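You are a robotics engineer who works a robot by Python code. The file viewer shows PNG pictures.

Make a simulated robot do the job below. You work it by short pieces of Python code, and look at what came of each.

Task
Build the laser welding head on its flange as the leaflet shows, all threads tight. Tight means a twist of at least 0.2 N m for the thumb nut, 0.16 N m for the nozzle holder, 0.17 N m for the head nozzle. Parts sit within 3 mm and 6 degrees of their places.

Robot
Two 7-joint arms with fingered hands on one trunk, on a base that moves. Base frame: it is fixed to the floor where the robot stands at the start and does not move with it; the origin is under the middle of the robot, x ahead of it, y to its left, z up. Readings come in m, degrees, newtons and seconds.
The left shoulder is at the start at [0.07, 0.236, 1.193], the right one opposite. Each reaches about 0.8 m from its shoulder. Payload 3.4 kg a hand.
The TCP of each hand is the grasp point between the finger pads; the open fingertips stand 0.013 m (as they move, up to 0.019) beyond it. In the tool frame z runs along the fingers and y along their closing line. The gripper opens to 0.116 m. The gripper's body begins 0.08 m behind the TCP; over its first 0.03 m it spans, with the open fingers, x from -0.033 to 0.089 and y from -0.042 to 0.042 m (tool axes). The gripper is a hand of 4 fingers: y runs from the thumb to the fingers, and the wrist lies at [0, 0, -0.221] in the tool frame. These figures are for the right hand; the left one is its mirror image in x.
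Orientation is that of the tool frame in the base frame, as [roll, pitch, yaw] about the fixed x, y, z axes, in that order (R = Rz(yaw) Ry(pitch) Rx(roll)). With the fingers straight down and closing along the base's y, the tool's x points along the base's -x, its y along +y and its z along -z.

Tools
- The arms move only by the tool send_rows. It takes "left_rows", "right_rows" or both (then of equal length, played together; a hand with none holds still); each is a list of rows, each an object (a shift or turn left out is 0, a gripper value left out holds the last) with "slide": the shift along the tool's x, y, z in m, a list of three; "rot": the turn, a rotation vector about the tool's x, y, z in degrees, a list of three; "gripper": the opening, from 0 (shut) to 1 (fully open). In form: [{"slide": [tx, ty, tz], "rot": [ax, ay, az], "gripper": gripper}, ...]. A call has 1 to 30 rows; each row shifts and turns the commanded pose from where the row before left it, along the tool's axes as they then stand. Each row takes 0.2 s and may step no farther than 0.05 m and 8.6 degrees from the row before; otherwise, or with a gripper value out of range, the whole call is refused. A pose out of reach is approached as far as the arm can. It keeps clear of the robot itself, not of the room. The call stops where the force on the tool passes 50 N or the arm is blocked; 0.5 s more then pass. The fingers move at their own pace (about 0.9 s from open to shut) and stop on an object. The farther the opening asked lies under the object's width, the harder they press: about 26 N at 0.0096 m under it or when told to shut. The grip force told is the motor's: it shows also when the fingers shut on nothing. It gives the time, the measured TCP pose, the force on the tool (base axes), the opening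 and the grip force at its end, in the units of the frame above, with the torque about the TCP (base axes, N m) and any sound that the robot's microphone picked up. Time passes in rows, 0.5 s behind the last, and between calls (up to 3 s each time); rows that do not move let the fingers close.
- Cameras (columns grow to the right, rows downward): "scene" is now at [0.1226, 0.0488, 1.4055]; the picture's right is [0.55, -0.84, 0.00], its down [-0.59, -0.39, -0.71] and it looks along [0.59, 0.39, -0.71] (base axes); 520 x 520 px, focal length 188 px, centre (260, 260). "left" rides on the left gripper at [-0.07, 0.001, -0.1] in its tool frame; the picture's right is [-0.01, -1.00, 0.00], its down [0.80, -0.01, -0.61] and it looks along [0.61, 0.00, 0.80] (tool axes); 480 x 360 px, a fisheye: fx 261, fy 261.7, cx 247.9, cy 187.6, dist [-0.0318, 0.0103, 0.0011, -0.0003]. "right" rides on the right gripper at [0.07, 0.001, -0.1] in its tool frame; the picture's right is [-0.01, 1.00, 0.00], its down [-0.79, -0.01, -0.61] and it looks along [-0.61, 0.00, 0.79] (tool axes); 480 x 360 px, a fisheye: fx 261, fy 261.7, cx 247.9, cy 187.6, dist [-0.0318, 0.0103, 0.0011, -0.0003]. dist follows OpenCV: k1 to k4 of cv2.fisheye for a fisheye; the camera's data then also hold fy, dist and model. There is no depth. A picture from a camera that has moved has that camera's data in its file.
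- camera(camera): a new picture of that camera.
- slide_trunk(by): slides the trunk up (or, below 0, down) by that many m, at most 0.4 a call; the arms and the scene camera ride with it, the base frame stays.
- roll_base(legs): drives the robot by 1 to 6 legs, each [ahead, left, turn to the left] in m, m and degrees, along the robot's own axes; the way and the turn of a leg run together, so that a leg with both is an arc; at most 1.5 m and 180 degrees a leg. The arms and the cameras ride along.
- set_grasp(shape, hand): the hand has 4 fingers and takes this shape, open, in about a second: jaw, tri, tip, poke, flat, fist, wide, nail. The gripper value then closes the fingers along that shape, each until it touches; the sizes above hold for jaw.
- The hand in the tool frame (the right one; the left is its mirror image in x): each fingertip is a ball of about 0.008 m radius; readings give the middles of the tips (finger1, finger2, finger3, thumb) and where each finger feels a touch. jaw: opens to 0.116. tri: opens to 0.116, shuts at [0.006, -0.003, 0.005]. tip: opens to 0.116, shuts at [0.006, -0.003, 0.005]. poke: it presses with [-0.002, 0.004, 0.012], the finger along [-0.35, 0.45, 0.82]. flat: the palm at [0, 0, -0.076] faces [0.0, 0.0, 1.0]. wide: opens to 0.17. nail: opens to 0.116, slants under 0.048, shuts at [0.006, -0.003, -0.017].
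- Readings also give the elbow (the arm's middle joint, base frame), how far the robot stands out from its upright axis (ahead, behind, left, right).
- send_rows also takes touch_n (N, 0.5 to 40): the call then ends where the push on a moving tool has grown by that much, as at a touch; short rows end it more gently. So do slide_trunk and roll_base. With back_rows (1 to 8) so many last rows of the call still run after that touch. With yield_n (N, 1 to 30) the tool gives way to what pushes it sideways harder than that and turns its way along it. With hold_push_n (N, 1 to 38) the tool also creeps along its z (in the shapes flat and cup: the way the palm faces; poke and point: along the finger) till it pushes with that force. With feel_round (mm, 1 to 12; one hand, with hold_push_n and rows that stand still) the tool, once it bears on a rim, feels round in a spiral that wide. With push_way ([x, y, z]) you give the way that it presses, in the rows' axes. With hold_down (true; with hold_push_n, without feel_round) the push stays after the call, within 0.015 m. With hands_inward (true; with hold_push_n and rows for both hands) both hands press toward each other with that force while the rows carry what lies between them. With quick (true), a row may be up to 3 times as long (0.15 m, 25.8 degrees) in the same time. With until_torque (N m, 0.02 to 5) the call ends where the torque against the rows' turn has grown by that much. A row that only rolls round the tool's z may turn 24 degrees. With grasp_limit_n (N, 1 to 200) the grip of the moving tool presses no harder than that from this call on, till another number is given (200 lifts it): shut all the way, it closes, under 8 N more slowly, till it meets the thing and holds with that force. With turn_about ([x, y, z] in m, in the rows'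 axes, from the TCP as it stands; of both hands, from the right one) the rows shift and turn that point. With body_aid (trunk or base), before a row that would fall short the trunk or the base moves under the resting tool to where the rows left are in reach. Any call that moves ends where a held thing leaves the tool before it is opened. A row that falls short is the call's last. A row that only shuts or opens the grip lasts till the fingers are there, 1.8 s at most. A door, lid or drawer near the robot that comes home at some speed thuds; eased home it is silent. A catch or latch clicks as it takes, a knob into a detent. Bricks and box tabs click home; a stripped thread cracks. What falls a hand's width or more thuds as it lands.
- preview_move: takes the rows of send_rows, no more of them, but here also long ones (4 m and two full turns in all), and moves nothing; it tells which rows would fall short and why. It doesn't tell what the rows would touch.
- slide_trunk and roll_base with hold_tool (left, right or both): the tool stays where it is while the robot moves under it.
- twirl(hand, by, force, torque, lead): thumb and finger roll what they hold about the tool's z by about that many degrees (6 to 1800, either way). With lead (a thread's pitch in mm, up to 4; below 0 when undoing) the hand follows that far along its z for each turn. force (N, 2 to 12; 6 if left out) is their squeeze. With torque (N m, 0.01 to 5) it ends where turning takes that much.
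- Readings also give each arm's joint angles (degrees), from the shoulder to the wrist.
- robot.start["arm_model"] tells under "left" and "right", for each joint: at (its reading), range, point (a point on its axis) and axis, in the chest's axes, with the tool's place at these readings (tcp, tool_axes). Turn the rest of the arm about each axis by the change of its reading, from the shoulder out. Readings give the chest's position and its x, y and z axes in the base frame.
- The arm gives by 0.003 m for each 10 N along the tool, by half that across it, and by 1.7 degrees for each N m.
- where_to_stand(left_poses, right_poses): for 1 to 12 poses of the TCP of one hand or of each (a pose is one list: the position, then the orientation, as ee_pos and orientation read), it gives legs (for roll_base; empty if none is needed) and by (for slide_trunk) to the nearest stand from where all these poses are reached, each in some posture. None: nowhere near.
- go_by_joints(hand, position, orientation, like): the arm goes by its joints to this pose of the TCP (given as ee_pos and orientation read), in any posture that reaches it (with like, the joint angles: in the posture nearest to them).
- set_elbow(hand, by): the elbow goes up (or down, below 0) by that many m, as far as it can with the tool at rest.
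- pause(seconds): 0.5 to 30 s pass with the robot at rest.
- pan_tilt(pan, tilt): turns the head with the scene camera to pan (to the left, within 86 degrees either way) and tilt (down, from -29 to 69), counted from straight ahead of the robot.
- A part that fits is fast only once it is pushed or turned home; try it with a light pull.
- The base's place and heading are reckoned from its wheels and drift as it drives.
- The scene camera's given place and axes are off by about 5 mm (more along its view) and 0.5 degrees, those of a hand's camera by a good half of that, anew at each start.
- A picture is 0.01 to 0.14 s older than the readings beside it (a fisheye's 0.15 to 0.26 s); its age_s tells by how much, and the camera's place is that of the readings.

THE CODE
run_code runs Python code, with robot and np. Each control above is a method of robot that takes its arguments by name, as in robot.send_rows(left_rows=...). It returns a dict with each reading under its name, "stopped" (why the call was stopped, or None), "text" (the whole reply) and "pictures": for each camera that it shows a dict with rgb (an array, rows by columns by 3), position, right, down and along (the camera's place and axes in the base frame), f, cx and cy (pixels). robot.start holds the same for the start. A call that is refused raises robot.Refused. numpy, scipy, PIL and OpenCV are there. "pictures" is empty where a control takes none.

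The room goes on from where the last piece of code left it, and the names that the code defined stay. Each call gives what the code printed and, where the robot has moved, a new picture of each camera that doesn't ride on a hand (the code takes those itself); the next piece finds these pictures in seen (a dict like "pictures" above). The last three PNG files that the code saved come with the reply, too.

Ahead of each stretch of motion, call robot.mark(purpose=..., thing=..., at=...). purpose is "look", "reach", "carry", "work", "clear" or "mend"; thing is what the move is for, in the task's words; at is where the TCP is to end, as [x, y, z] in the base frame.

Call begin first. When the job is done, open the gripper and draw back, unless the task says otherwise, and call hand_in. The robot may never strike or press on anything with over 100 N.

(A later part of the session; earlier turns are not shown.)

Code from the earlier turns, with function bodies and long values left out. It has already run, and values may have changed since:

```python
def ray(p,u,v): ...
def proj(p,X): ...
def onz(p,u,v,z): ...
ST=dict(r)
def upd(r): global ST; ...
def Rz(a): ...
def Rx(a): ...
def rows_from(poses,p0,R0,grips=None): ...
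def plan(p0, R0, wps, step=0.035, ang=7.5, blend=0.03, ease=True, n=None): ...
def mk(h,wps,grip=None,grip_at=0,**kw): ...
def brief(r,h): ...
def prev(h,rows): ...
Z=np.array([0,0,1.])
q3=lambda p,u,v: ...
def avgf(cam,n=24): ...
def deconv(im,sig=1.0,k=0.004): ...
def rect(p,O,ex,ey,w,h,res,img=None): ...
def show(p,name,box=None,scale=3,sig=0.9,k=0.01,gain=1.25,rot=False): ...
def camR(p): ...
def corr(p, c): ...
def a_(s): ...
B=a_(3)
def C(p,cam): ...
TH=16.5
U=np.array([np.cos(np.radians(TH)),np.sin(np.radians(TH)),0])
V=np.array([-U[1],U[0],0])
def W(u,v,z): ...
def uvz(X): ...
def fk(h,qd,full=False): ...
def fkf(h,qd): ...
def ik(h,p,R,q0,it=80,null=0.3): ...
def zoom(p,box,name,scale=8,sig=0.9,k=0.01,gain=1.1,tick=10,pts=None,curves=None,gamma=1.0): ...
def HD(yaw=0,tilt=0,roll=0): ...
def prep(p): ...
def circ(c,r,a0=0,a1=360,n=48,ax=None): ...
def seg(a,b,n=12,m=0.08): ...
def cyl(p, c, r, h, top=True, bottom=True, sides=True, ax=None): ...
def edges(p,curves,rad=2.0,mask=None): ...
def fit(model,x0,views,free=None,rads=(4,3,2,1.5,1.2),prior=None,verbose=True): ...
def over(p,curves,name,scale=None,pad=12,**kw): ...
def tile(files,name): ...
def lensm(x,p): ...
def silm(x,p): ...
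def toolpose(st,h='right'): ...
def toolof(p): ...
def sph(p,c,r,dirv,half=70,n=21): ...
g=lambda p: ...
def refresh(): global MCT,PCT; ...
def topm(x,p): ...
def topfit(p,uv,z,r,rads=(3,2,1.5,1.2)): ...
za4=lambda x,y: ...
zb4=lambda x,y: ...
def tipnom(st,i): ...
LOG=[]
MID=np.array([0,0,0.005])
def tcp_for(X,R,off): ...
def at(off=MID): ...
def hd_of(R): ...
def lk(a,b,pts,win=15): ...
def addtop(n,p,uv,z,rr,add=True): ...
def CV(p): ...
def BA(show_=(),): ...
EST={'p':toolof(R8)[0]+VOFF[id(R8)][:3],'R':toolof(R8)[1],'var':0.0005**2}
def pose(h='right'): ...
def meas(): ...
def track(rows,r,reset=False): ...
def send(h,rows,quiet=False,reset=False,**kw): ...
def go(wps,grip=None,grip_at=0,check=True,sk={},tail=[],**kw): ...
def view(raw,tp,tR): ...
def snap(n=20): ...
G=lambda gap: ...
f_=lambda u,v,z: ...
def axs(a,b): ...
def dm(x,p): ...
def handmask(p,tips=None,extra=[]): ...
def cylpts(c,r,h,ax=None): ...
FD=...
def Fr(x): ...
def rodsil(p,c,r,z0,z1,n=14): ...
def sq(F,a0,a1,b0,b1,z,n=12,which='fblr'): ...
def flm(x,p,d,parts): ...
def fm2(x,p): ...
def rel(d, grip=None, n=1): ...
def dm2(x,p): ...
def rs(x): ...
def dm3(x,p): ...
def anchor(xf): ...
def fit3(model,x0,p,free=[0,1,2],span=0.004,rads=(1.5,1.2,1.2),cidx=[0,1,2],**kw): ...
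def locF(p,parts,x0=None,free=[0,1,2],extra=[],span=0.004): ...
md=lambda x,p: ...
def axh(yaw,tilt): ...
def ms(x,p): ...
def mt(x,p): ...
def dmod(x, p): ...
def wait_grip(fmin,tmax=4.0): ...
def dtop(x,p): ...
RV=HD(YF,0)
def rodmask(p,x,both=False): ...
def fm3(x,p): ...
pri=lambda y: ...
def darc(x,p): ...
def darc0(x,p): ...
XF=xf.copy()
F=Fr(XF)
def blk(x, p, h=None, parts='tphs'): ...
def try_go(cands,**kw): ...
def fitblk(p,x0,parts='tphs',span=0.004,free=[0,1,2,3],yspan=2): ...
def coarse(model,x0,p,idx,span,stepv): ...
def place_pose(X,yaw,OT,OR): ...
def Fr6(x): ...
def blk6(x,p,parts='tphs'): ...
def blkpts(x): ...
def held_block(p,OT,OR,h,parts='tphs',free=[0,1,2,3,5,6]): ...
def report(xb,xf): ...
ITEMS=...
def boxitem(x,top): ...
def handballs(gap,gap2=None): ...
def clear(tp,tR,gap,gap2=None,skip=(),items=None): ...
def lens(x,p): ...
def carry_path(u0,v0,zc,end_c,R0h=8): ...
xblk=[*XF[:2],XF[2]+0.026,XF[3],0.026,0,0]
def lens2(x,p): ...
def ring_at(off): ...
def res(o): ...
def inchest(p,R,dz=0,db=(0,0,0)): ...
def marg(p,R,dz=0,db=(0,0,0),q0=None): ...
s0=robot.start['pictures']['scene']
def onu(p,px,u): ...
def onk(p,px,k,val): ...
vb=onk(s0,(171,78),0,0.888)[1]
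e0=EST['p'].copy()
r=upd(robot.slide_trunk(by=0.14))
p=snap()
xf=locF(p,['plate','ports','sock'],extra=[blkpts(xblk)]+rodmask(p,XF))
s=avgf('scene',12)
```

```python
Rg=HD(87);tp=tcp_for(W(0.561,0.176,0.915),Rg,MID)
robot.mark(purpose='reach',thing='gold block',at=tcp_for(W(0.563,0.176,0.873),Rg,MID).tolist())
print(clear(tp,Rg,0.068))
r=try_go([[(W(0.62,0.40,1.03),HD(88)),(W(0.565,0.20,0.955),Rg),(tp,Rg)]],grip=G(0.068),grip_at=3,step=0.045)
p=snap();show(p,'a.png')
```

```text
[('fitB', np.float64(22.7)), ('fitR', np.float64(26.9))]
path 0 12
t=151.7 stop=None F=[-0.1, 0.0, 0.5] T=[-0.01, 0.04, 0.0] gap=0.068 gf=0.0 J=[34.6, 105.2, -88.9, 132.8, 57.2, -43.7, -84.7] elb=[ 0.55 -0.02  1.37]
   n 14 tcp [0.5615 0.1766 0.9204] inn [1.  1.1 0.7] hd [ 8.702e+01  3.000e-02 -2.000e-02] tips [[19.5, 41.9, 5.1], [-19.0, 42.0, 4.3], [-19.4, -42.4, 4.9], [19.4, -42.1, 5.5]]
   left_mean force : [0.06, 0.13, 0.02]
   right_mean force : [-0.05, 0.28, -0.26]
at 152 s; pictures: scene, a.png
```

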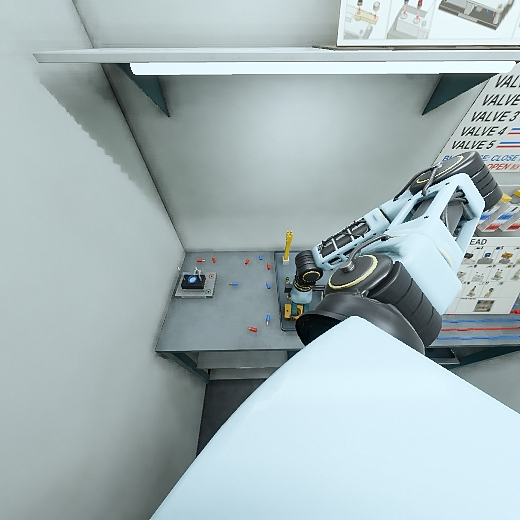

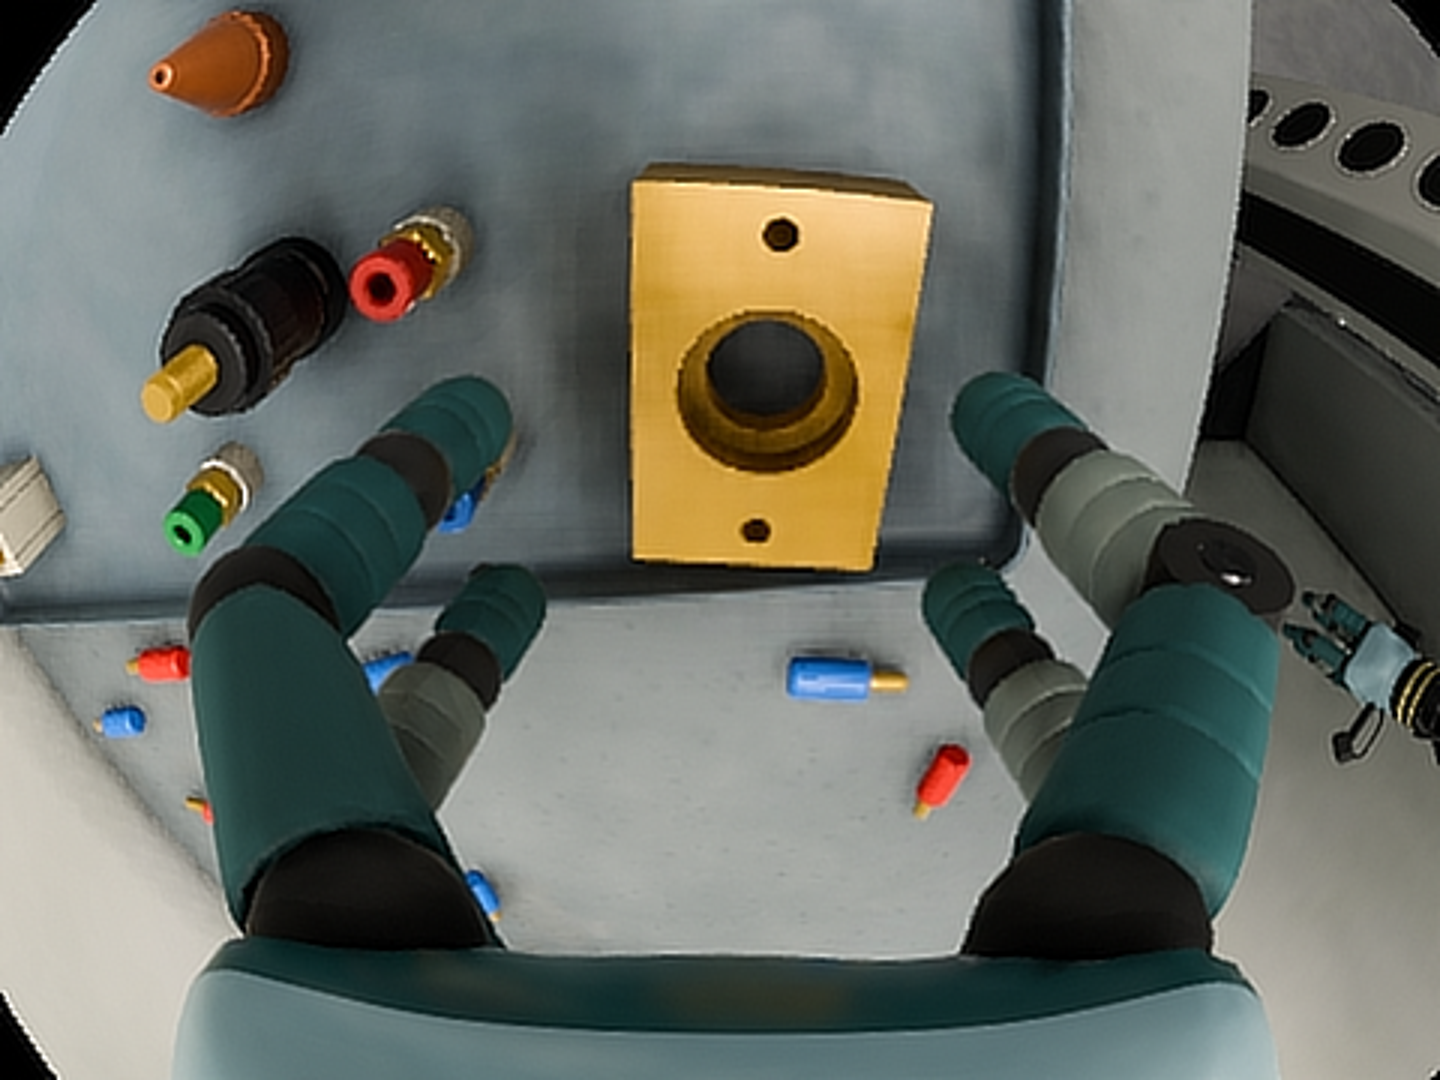

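```python
p['mask']=handmask(p)
c0=uvz(onz(p,*B(768,388),0.8813)) if True else None
print(c0)
xg=fitblk(p,[c0[0],c0[1],0.8813,1.0,0.026],parts='tphs',yspan=6);print(xg)
over(p,blk(xg,p),'a.png')
rG=p
for nm,px,z in [('fitR',B(380,287),0.888),('fitG',B(186,530),0.888),('holder',B(160,397),0.913),('nozzle',B(161,76),0.887)]: print(nm,uvz(onz(p,*px,z)))
```

```text
[0.55439825 0.16928739 0.8813    ]
  med|res| 0.17 n 136 / 136
[ 0.55463281  0.17133061  0.88035844 -6.85616393  0.026     ]
fitR [0.62571609 0.13778306 0.888     ]
fitG [0.70258396 0.18773591 0.888     ]
holder [0.66657875 0.14238609 0.913     ]
nozzle [0.66738241 0.08230828 0.887     ]
at 152 s; pictures: a.png
```

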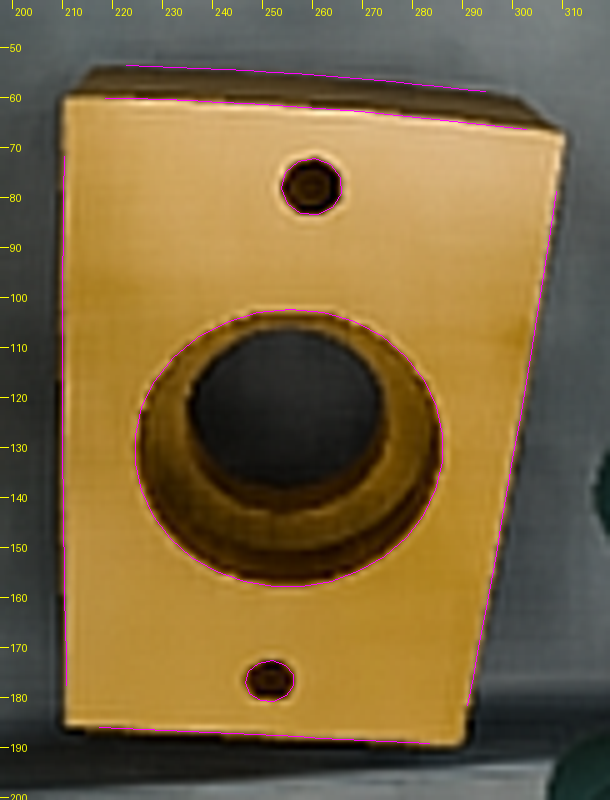

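```python
ITEMS['fitB']=[(0.625,0.187,0.008,0.889)];ITEMS['fitR']=[(0.626,0.138,0.008,0.889)];ITEMS['fitG']=[(0.704,0.189,0.008,0.889)]
Rg=HD(90+xg[3]);tp=tcp_for(W(xg[0],xg[1],xg[2]-0.008),Rg,MID)
print(clear(tp,Rg,0.068))
robot.mark(purpose='reach',thing='gold block',at=tp.tolist())
r=try_go([[(tp+Z*0.022,Rg),(tp,Rg)]],step=0.02,blend=0.006,tail=[{}])
p=snap();p['mask']=handmask(p);xg2=fitblk(p,xg,yspan=1);print(xg2,at())
show(p,'a.png')
```

```text
[('fitB', np.float64(0.5)), ('fitR', np.float64(6.7))]
path 0 4
t=153.0 stop=None F=[0.0, 0.2, -0.3] T=[-0.01, 0.01, -0.01] gap=0.068 gf=0.1 J=[32.1, 98.1, -93.0, 126.7, 49.1, -39.9, -74.7] elb=[ 0.56 -0.01  1.34]
   n 5 tcp [0.5549 0.1714 0.8774] inn [0.6 0.2 0.1] hd [8.313e+01 9.000e-02 5.000e-02] tips [[19.5, 41.9, 5.1], [-19.0, 42.0, 4.3], [-19.4, -42.4, 4.9], [19.4, -42.1, 5.5]]
  med|res| 0.23 n 136 / 136
[ 0.55553704  0.1712676   0.88038261 -6.71826401  0.026     ] [0.55485843 0.17142249 0.87240654]
at 153 s; pictures: scene, a.png
```

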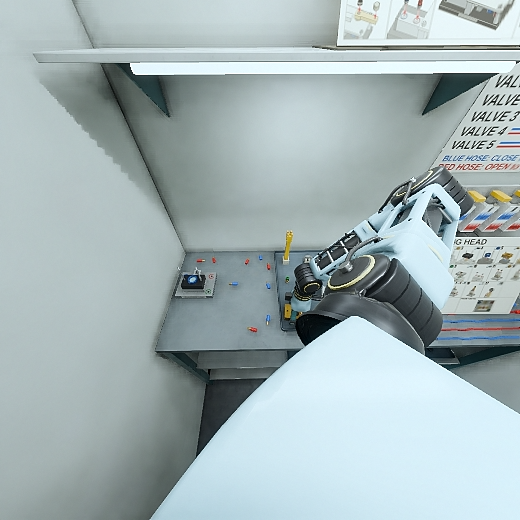

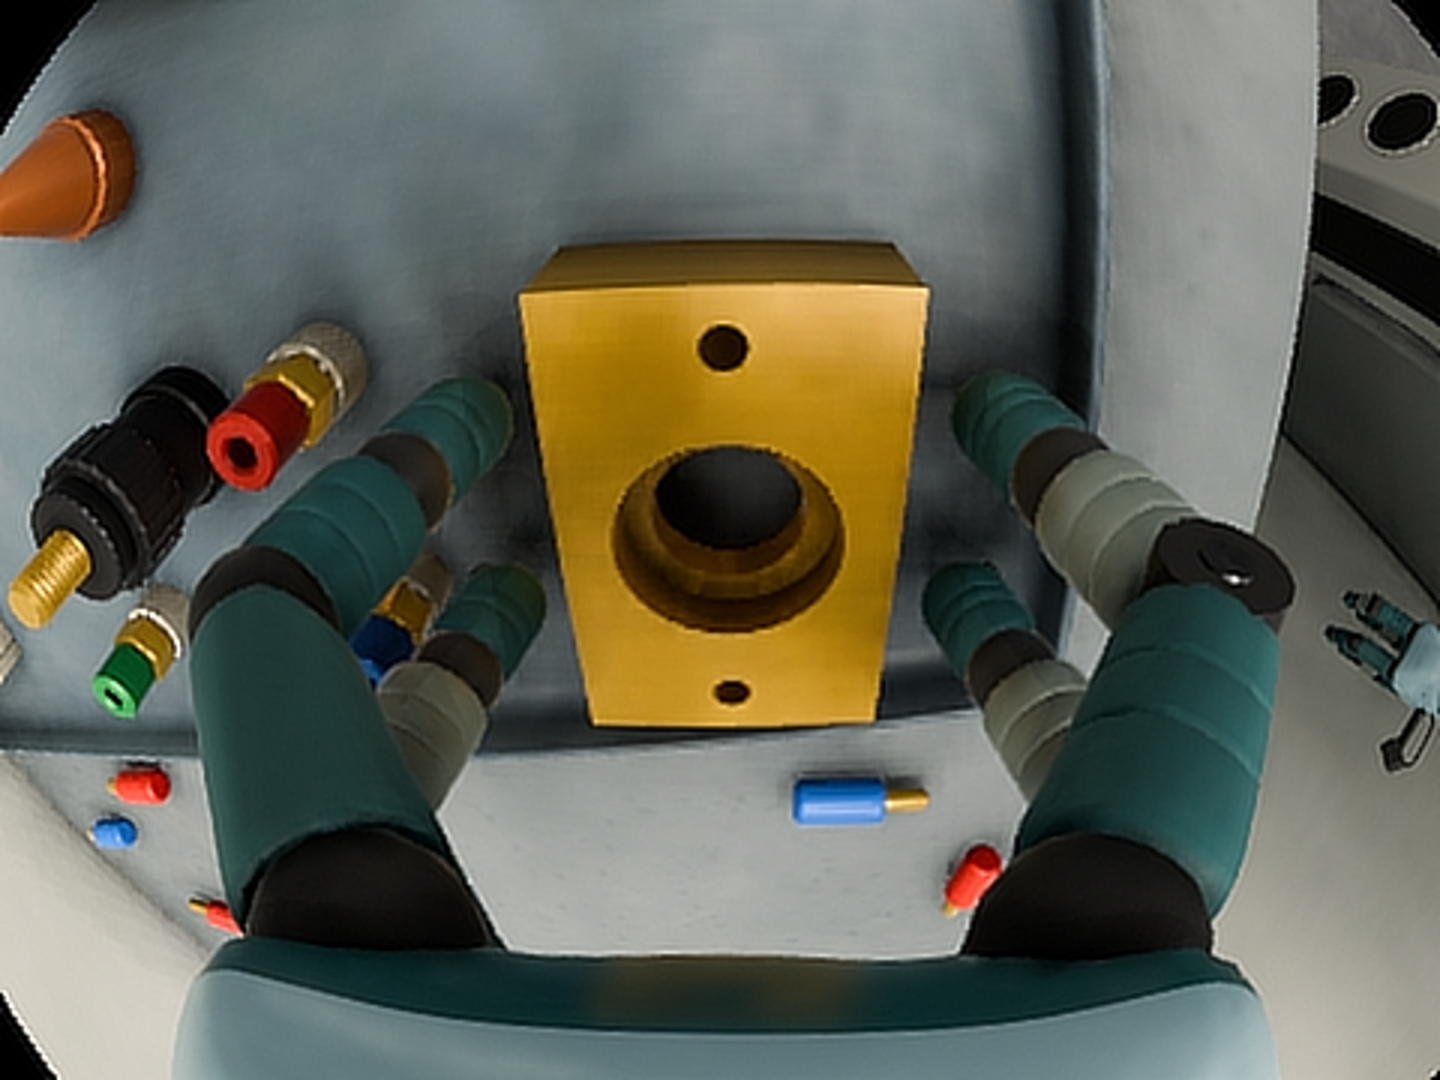

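```python
r=send('right',[{'gripper':0.0},{},{}],grasp_limit_n=20)
wait_grip(14,2)
p=snap();tp,tR=pose()
OT=tR.T@(W(*xg2[:3])-tp);OR=tR.T@Rz(TH+xg2[3])
xb=held_block(p,OT,OR,0.026);print(xb)
Fb,Ab=Fr6(xb);OT=tR.T@(Fb(0,0,0)-tp);OR=tR.T@Ab;print(OT,OR.round(3))
over(p,blk6(xb,p,'tphs'),'a.png')
t_,R_=place_pose(F(0,0,0.108+0.010+0.026),XF[3],OT,OR);print(uvz(t_),hd_of(R_))
```

```text
t=154.6 stop=None F=[0.3, -0.3, 0.5] T=[0.03, 0.04, -0.04] gap=0.0482 gf=19.9 J=[32.1, 98.1, -93.0, 126.6, 49.2, -39.8, -74.8] elb=[ 0.56 -0.01  1.34]
   n 3 tcp [0.5549 0.1714 0.8774] inn [ 0.8  0.  -0.3] hd [8.313e+01 9.000e-02 5.000e-02] tips [[18.9, 32.0, 4.8], [-17.9, 32.5, 4.3], [-18.7, -31.7, 3.8], [19.0, -31.5, 3.2]]
   left_mean force : [0.22, 0.35, -0.04]
   right_mean force : [-0.01, 0.14, -0.08]
   right_touch : [[0.0195, 0.0271, 0.005], [-0.0187, 0.0266, 0.0038], [-0.0191, -0.027, 0.0037], [0.0186, -0.0271, 0.0047]]
  grip 19.9 gap 0.0482 t 0.0 tips [[18.9, 32.0, 4.8], [-17.9, 32.5, 4.3], [-18.7, -31.7, 3.8], [19.0, -31.5, 3.2]] touch [[0.0195, 0.0271, 0.005], [-0.0187, 0.0266, 0.0038], [-0.0191, -0.027, 0.0037], [0.0186, -0.0271, 0.0047]] F [0.3, -0.3, 0.5]
  med|res| 0.13 n 138 / 164
[ 0.55474317  0.17185132  0.88117593 -6.9805368   0.026       0.13215458
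 -0.06982737]
[-0.00042518  0.00017382 -0.00376861] [[ 0.002 -1.     0.001]
 [-1.    -0.002  0.002]
 [-0.002 -0.001 -1.   ]]
[0.67370003 0.57588664 1.03129566] (np.float64(89.57986372104197), np.float64(-0.05319205947837767), np.float64(0.10637005136566478))
at 155 s; pictures: scene, a.png
```

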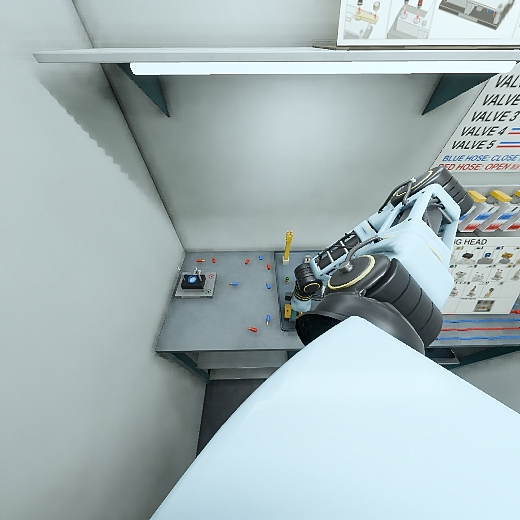

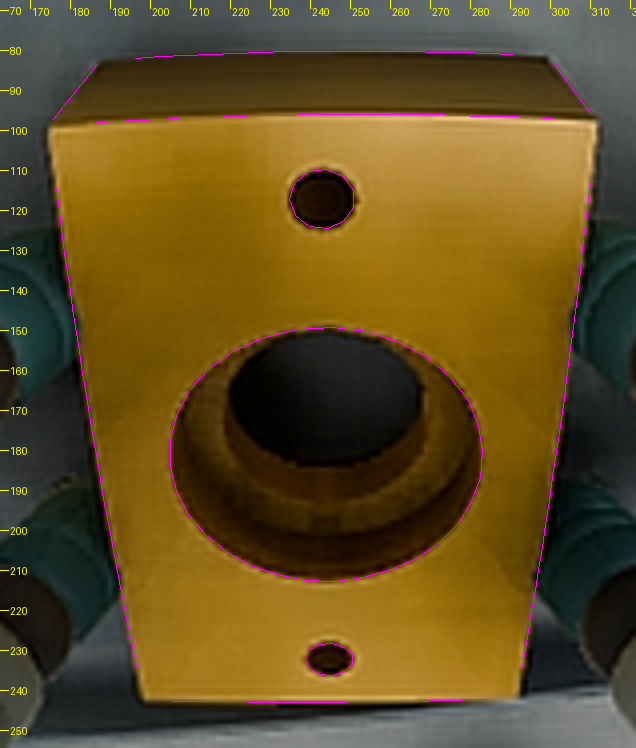

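```python
def carry_block(OT,OR,h,via,thing):
    t_,R_=place_pose(F(0,0,0.108+0.011+h),XF[3],OT,OR)
    robot.mark(purpose='carry',thing=thing,at=(t_-Z*0.06).tolist())
    return try_go([via+[(t_-0.06*V-0.008*U+Z*0.008,R_),(t_,R_)]],step=0.04,blend=0.025)
def meas_block(h,parts='tphs'):
    global p,xb,xf,OT,OR
    p=snap();tp,tR=pose()
    xb=held_block(p,OT,OR,h,parts);Fb,Ab=Fr6(xb);OT=tR.T@(Fb(0,0,0)-tp);OR=tR.T@Ab
    xf=locF(p,['plate','ports','sock'],extra=[blkpts(xb),blkpts([*XF[:2],XF[2]+STACK,XF[3],STACK,0,0])]);print(np.round(xb,4),(xf-XF)*1e3,OT)
    report(xb,xf)
    over(p,flm(xf,p,FD,['plate','ports','sock'])+blk6(xb,p,parts),'a.png')
STACK=0.026
tp,tR=pose()
r=carry_block(OT,OR,0.026,[(tp+Z*0.05,tR),(W(0.60,0.32,1.01),HD(87))],'gold block')
meas_block(0.026)
```

```text
path 0 14
t=158.9 stop=None F=[0.2, 0.8, -1.7] T=[0.0, 0.0, 0.03] gap=0.0484 gf=20.1 J=[69.4, 29.8, -68.5, 62.6, 69.3, -91.1, -100.0] elb=[0.59 0.28 1.26]
   n 16 tcp [0.6738 0.5762 1.0314] inn [ 0.2  0.6 -1.4] hd [ 8.955e+01 -6.000e-02  1.300e-01] tips [[18.9, 32.0, 4.8], [-17.9, 32.5, 4.3], [-18.7, -31.7, 3.8], [19.0, -31.5, 3.2]]
   left_mean force : [0.22, 0.1, 0.19]
   right_mean force : [0.12, 0.41, -2.43]
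   right_touch : [[0.019, 0.027, 0.0051], [-0.0183, 0.027, 0.0035], [-0.0189, -0.0273, 0.0043], [0.0195, -0.027, 0.0045]]
  med|res| 0.12 n 136 / 164
  med|res| 0.12 n 98 / 212
[ 0.6737  0.5769  1.0347 -0.6181  0.026  -0.4933 -0.5269] [ 1.28972608 -0.12193362 -0.82665125  0.        ] [-0.00063293  0.00016565 -0.00332366]
 hole-rodtop -1 [-0.96  0.46 10.77]
 hole-rodtop 1 [-0.86  0.46 10.21]
at 159 s; pictures: scene, a.png
```

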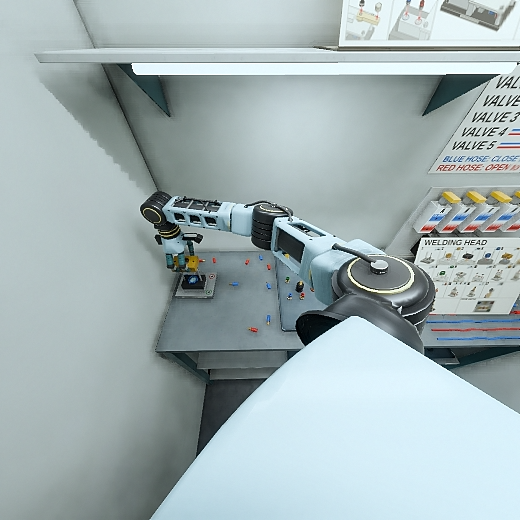

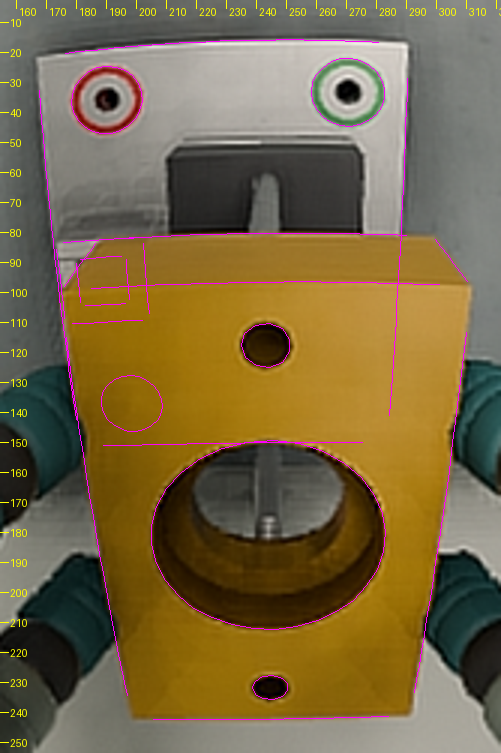

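```python
anchor(xf)
d=0.0009*U-0.00046*V
r=send('right',rel(d-Z*0.005)+[{}]+rel(-Z*0.013,n=3),touch_n=2.5)
print('block top over boss',(at(OT)-XF[:3])*1e3,uvz(np.array(r['right_force'])))
if not r['stopped']:
    dz=at(OT)[2]-(XF[2]+0.052)+0.001
    r=send('right',rel(-Z*dz,n=8)+[{}],touch_n=5)
    print('block top over boss',(at(OT)-XF[:3])*1e3,uvz(np.array(r['right_force'])))
p=snap();show(p,'a.png')
```

```text
anchor shift mm [-1.29  0.12  0.83]
t=160.4 stop=None F=[0.4, 0.6, -2.2] T=[0.01, 0.0, 0.0] gap=0.0484 gf=19.8 J=[67.9, 29.3, -68.8, 61.1, 68.6, -89.2, -100.7] elb=[0.59 0.28 1.25]
   n 5 tcp [0.6735 0.5759 1.0142] inn [ 1.2 -0.6  0.1] hd [89.55 -0.1   0.16] tips [[18.9, 32.0, 4.8], [-17.9, 32.5, 4.3], [-18.7, -31.7, 3.8], [19.0, -31.5, 3.2]]
   right_touch : [[0.0183, 0.0258, 0.005], [-0.0183, 0.0276, 0.004], [-0.0194, -0.0268, 0.004], [0.0192, -0.0274, 0.0041]]
block top over boss [ -0.16690442   0.18214095 126.49112024] [ 0.5539371  0.4616857 -2.2      ]
t=163.9 stop=None F=[-0.1, 0.3, -0.2] T=[0.04, 0.05, 0.01] gap=0.0484 gf=20.1 J=[63.2, 24.5, -72.0, 51.0, 67.4, -79.6, -104.5] elb=[0.57 0.3  1.23]
   n 9 tcp [0.6736 0.5758 0.9388] inn [ 0.7 -0.2  1. ] hd [89.54 -0.09  0.2 ] tips [[18.9, 32.0, 4.8], [-17.9, 32.5, 4.3], [-18.7, -31.7, 3.8], [19.0, -31.5, 3.2]]
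   right_touch : [[0.0191, 0.0268, 0.0041], [-0.0197, 0.0274, 0.0045], [-0.0191, -0.0273, 0.0042], [0.0194, -0.0272, 0.0038]]
block top over boss [-0.09585058  0.16640092 51.10209975] [-0.01067737  0.31604745 -0.2       ]
at 164 s; pictures: scene, a.png
```

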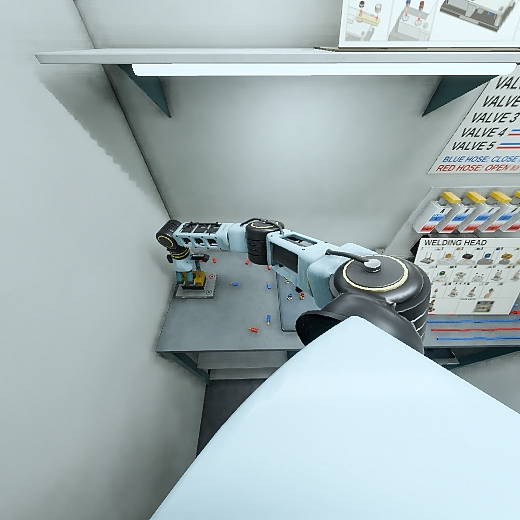

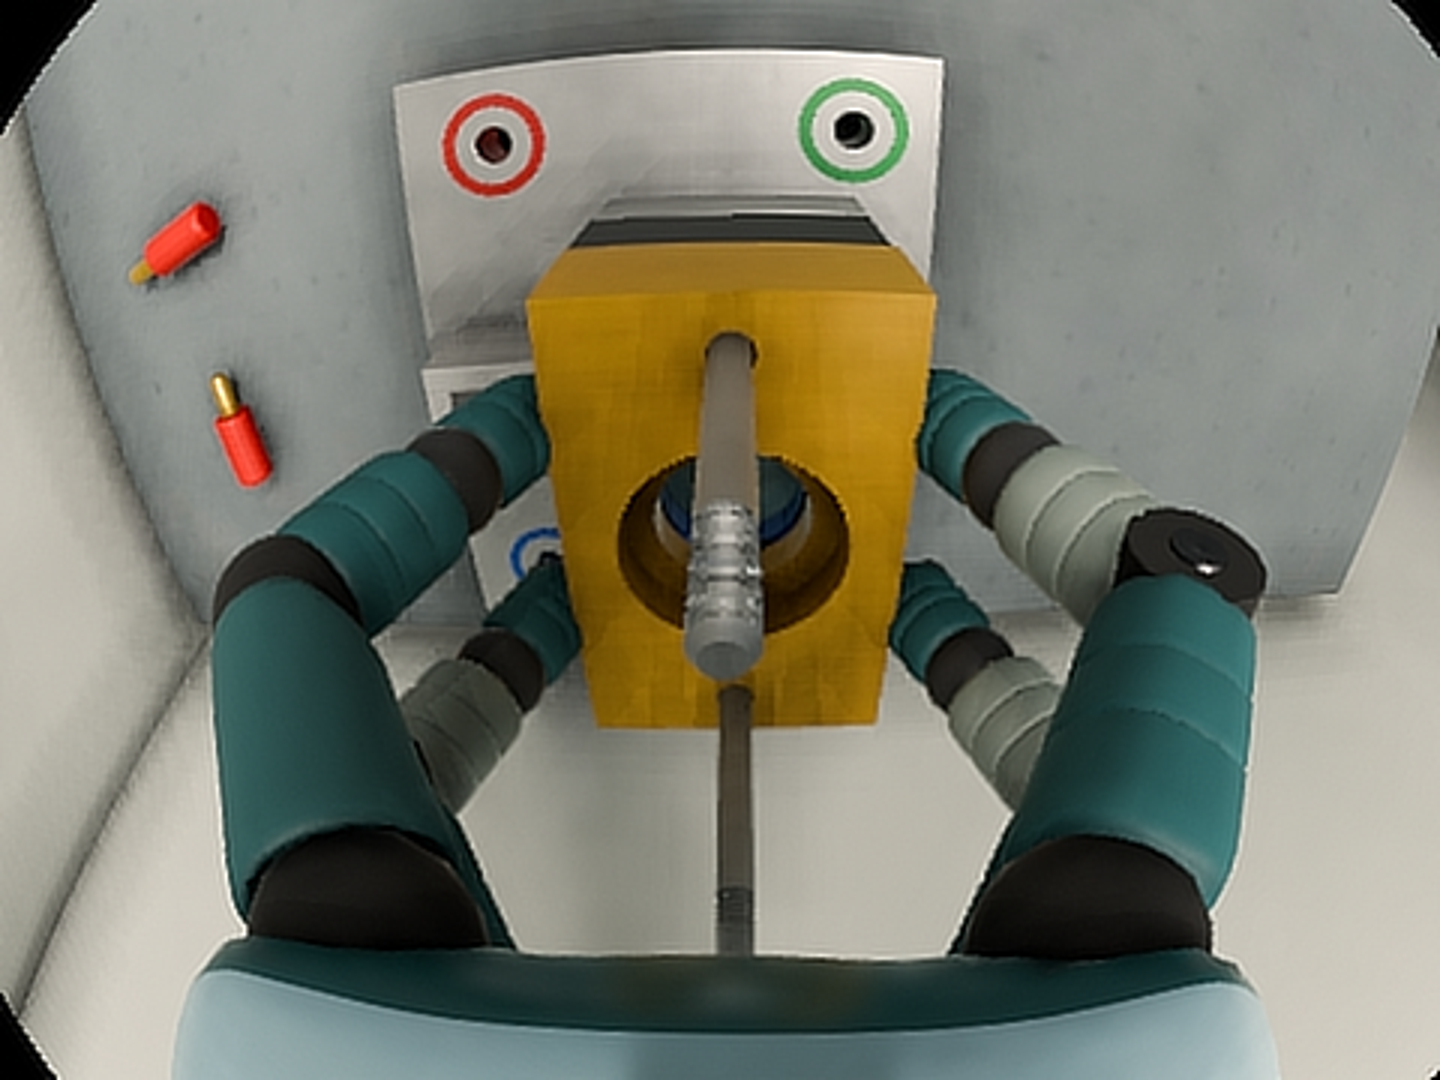

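```python
robot.mark(purpose='clear',thing='gold block',at=tcp_for(F(0,0,0.13),RV,MID).tolist())
r=send('right',[{'gripper':G(0.068)},{},{}])
p=snap();STACK=0.052
xf=locF(p,['plate','ports'],extra=[blkpts([*XF[:2],XF[2]+STACK,XF[3],STACK,0,0])]+rodmask(p,XF))
p['mask']=handmask(p,extra=rodmask(p,xf,True));xs=fitblk(p,[*xf[:2],xf[2]+0.052,xf[3],0.026],parts='tp',span=0.002,yspan=1);print((xs[:3]-xf[:3])*1e3,xs[3]-xf[3])
anchor(xf)
for hd in range(-10,101,10):
    R_=HD(hd);t_=tcp_for(W(0.7205,-0.040,0.867),R_,MID);print(hd,clear(t_,R_,0.037,skip=('red',)),marg(t_,R_))
```

```text
t=165.4 stop=None F=[1.2, 0.1, -0.6] T=[-0.01, 0.01, -0.01] gap=0.0673 gf=0.0 J=[63.1, 24.4, -72.0, 50.8, 67.3, -79.4, -104.6] elb=[0.57 0.29 1.23]
   n 3 tcp [0.6736 0.5758 0.9388] inn [ 0.1 -0.3 -1. ] hd [89.54 -0.09  0.2 ] tips [[18.5, 42.0, 4.5], [-18.9, 41.9, 5.2], [-19.4, -41.8, 4.4], [19.3, -41.6, 4.1]]
   left_mean force : [0.09, 0.06, 0.01]
   right_mean force : [0.27, 0.3, -0.14]
  med|res| 0.11 n 97 / 168
  med|res| 0.16 n 84 / 96
[-0.15352404 -0.65063119 52.02217633] -0.16965955670340616
anchor shift mm [-0.32 -0.9   0.11]
-10 [('ring', np.float64(7.7)), ('nutA', np.float64(8.9))] (31, array([  37.,  100., -106.,   77.,  133.,  -30.,  -80.]))
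0 [('ring', np.float64(6.6)), ('nutA', np.float64(14.2))] (31, array([  38.,  100., -107.,   77.,  133.,  -30.,  -90.]))
10 [('ring', np.float64(7.5)), ('nutA', np.float64(19.6))] (32, array([  38.,  100., -107.,   77.,  132.,  -30.,  -99.]))
20 [('ring', np.float64(10.4)), ('white', np.float64(22.4))] (32, array([  40.,  100., -108.,   77.,  132.,  -30., -109.]))
30 [('ring', np.float64(14.4)), ('white', np.float64(18.3))] (33, array([  41.,  100., -109.,   77.,  131.,  -30., -119.]))
40 [('ring', np.float64(12.5)), ('nutA', np.float64(15.6))] (34, array([  44.,  101., -111.,   77.,  130.,  -30., -128.]))
50 [('ring', np.float64(8.9)), ('nutA', np.float64(10.3))] (34, array([  46.,  101., -113.,   77.,  129.,  -31., -138.]))
60 [('nutA', np.float64(5.3)), ('ring', np.float64(6.8))] (25, array([  50.,  101., -116.,   77.,  127.,  -31., -147.]))
70 [('nutA', np.float64(1.9)), ('ring', np.float64(6.8))] (16, array([  55.,  102., -119.,   77.,  125.,  -32., -156.]))
80 [('nutA', np.float64(0.4)), ('ring', np.float64(8.8))] (8, array([  61.,  102., -124.,   77.,  122.,  -33., -164.]))
90 [('nutA', np.float64(1.1)), ('ring', np.float64(11.9))] (0, array([  70.,  104., -129.,   77.,  118.,  -35., -172.]))
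100 [('nutA', np.float64(4.2)), ('white', np.float64(13.7))] (-25, array([  93.,  111., -140.,   77.,  102.,  -43., -172.]))
at 165 s; pictures: scene
```

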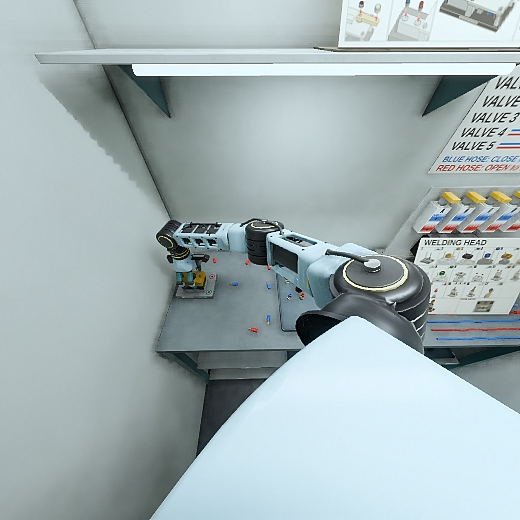

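```python
def pathclear(wps,gap,skip=(),**kw):
    ps=plan(*pose(),wps,**kw);o=[clear(a,b,gap,skip=skip)[0] for a,b in ps];return min(o,key=lambda t:t[1])
Rr=HD(33);tp=tcp_for(W(0.719,-0.040,0.900),Rr,MID)
wps=[(tcp_for(F(0,0,0.135),RV,MID),RV),(F(-0.005,-0.10,0.15),HD(84)),(W(0.675,0.17,1.0),HD(55)),(W(0.715,-0.025,0.935),Rr),(tp,Rr)]
print(pathclear(wps,0.05,step=0.045,blend=0.025))
robot.mark(purpose='reach',thing='red lens',at=tcp_for(W(0.7205,-0.040,0.867),Rr,MID).tolist())
r=try_go([wps],grip=G(0.037),grip_at=5,step=0.045,blend=0.025)
p=snap();p['mask']=handmask(p);show(p,'a.png')
x=fit3(lens,[0.7205,-0.040,0.8715,0.018,0.0128],p);print(x);over(p,lens(x,p),'b.png')
```

```text
('red', np.float64(26.1))
path 0 19
t=170.5 stop=None F=[0.7, 0.2, -0.4] T=[0.04, 0.05, 0.01] gap=0.0367 gf=0.1 J=[49.8, 107.1, -110.3, 82.7, 120.2, -35.6, -115.1] elb=[ 0.53 -0.04  1.37]
   n 21 tcp [ 0.7203 -0.0405  0.9045] inn [ 1.7 -0.7 -0.6] hd [ 3.296e+01 -4.000e-02 -1.000e-02] tips [[19.0, 25.9, 3.5], [-18.6, 26.4, 4.2], [-19.6, -26.7, 5.2], [18.7, -26.3, 4.1]]
   left_mean force : [0.26, 0.17, -0.21]
   right_mean force : [0.2, 0.17, -0.33]
  med|res| 0.18 n 76 / 79
[ 0.71995198 -0.04182726  0.8722755   0.018       0.0128    ]
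at 170 s; pictures: scene, a.png, b.png
```

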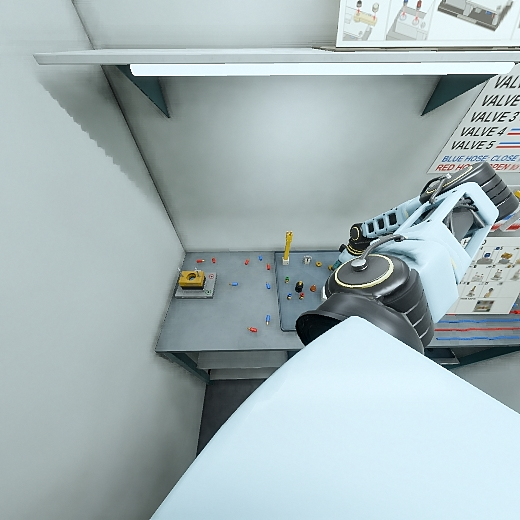

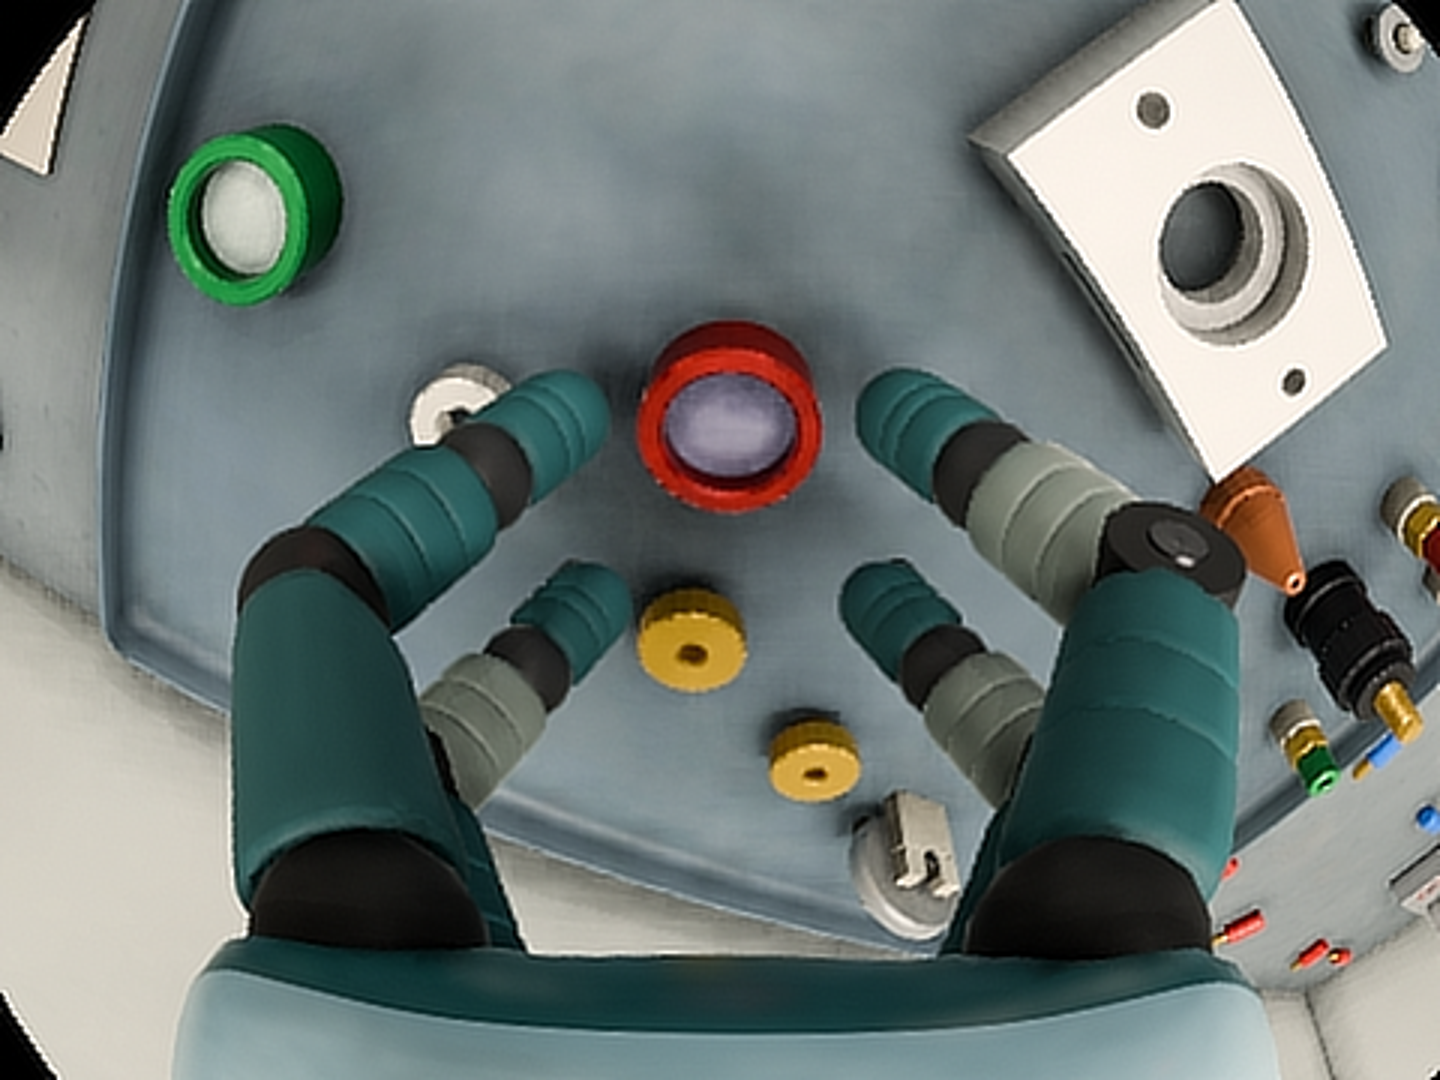

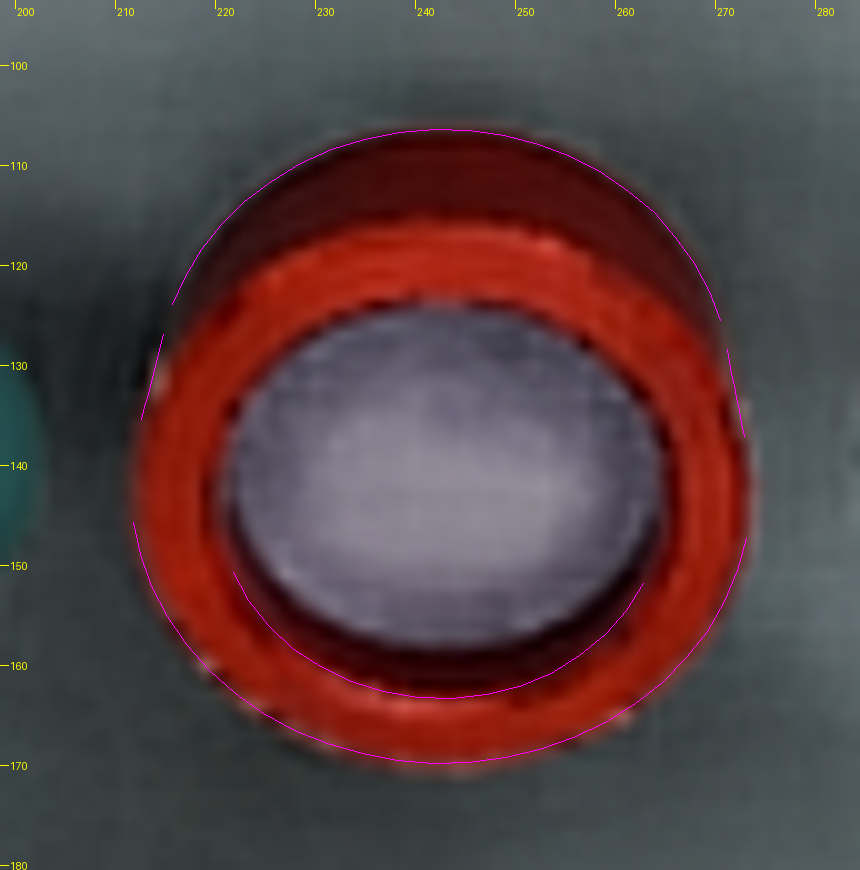

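```python
rR=p
zoom(p,(315,20,440,170),'a.png',scale=7)
zoom(s0 if 'f32' in s0 else dict(s0,f32=s0['rgb'].astype(np.float32)),(230,255,330,300),'b.png',scale=13)
print(len(LOG))
for i,q in enumerate(LOG):
    c=uvz(q['position']);w=proj(q,W(0.63,0.012,0.87));d=(W(0.63,0.012,0.87)-q['position'])@np.array(q['along'])
    if 0<w[0]<480 and 0<w[1]<320 and d>0: print(i,c.round(3),np.round(w))
```

```text
49
27 [ 0.626 -0.178  1.018] [307. 247.]
28 [ 0.625 -0.176  0.977] [312. 284.]
48 [ 0.661 -0.079  1.005] [408.  77.]
at 170 s; pictures: a.png, b.png
```

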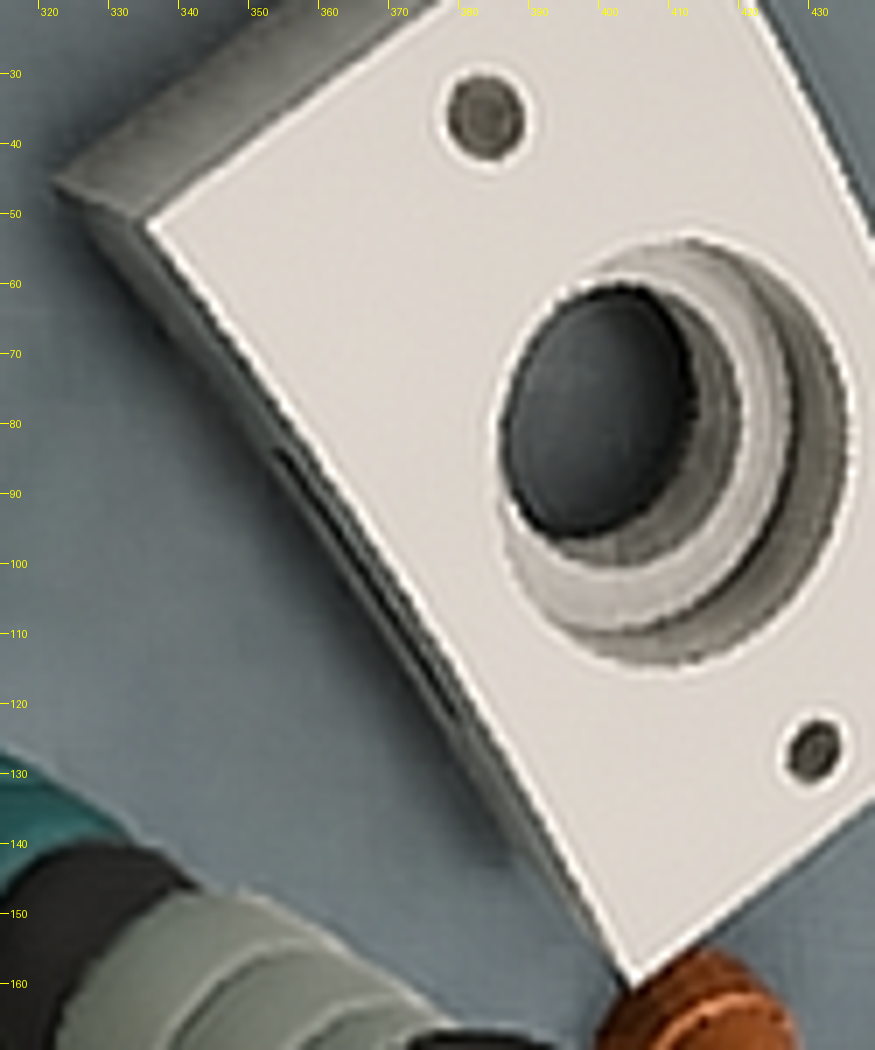

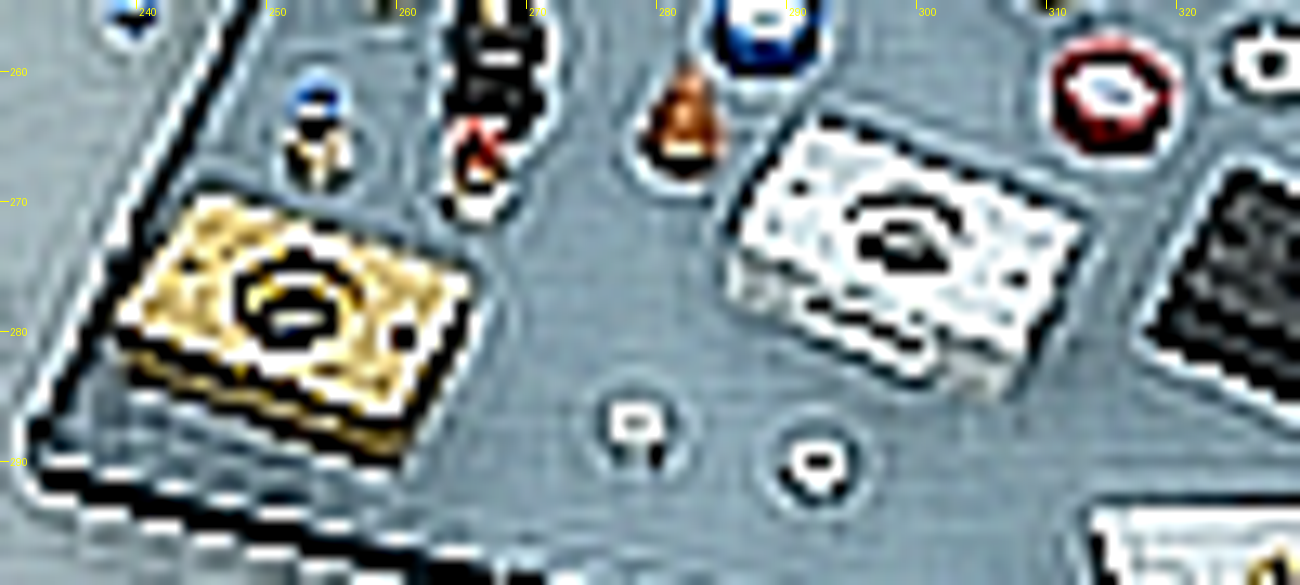

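```python
xr=x
tp=tcp_for(W(x[0],x[1],x[2]-0.0048),Rr,MID)
print(clear(tp,Rr,0.038,skip=('red',)))
r=go([(tp,Rr)],step=0.02,tail=[{}])
r=send('right',[{'gripper':0.0},{},{}],grasp_limit_n=14)
wait_grip(9,3)
p=snap();p['mask']=handmask(p);show(p,'a.png')
def touchc():
    t=np.array(ST['right_touch']);return t.mean(0)
print(touchc())
```

```text
[('ring', np.float64(14.4)), ('white', np.float64(17.6))]
t=171.7 stop=None F=[0.0, -0.3, 0.1] T=[0.01, 0.06, 0.0] gap=0.0367 gf=0.1 J=[51.3, 101.1, -116.8, 77.4, 126.9, -31.2, -119.5] elb=[ 0.54 -0.03  1.35]
   n 5 tcp [ 0.72   -0.0414  0.8727] inn [0.  1.1 0.4] hd [32.99  0.11 -0.  ] tips [[19.0, 25.9, 3.5], [-18.6, 26.4, 4.2], [-19.6, -26.7, 5.2], [18.7, -26.3, 4.1]]
t=173.6 stop=None F=[-0.6, 0.0, -0.5] T=[-0.01, 0.01, 0.0] gap=0.0124 gf=11.0 J=[51.2, 101.1, -116.8, 77.4, 126.8, -31.2, -119.4] elb=[ 0.54 -0.03  1.35]
   n 3 tcp [ 0.72   -0.0414  0.8727] inn [ 0.   0.7 -0. ] hd [32.99  0.11 -0.  ] tips [[18.0, 13.3, 3.2], [-19.0, 12.4, 5.3], [-19.3, -7.0, 2.5], [20.1, -12.8, 4.3]]
   left_mean force : [-0.06, 0.41, 0.07]
   right_mean force : [-0.02, -0.03, 0.17]
   right_touch : [[0.0151, 0.0114, 0.0031], [-0.0141, 0.009, 0.0041], [-0.0143, -0.0069, 0.0049], [0.0159, -0.009, 0.0039]]
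  grip 11.0 gap 0.0124 t 0.0 tips [[18.0, 13.3, 3.2], [-19.0, 12.4, 5.3], [-19.3, -7.0, 2.5], [20.1, -12.8, 4.3]] touch [[0.0151, 0.0114, 0.0031], [-0.0141, 0.009, 0.0041], [-0.0143, -0.0069, 0.0049], [0.0159, -0.009, 0.0039]] F [-0.6, 0.0, -0.5]
[0.00065  0.001125 0.004   ]
at 174 s; pictures: scene, a.png
```

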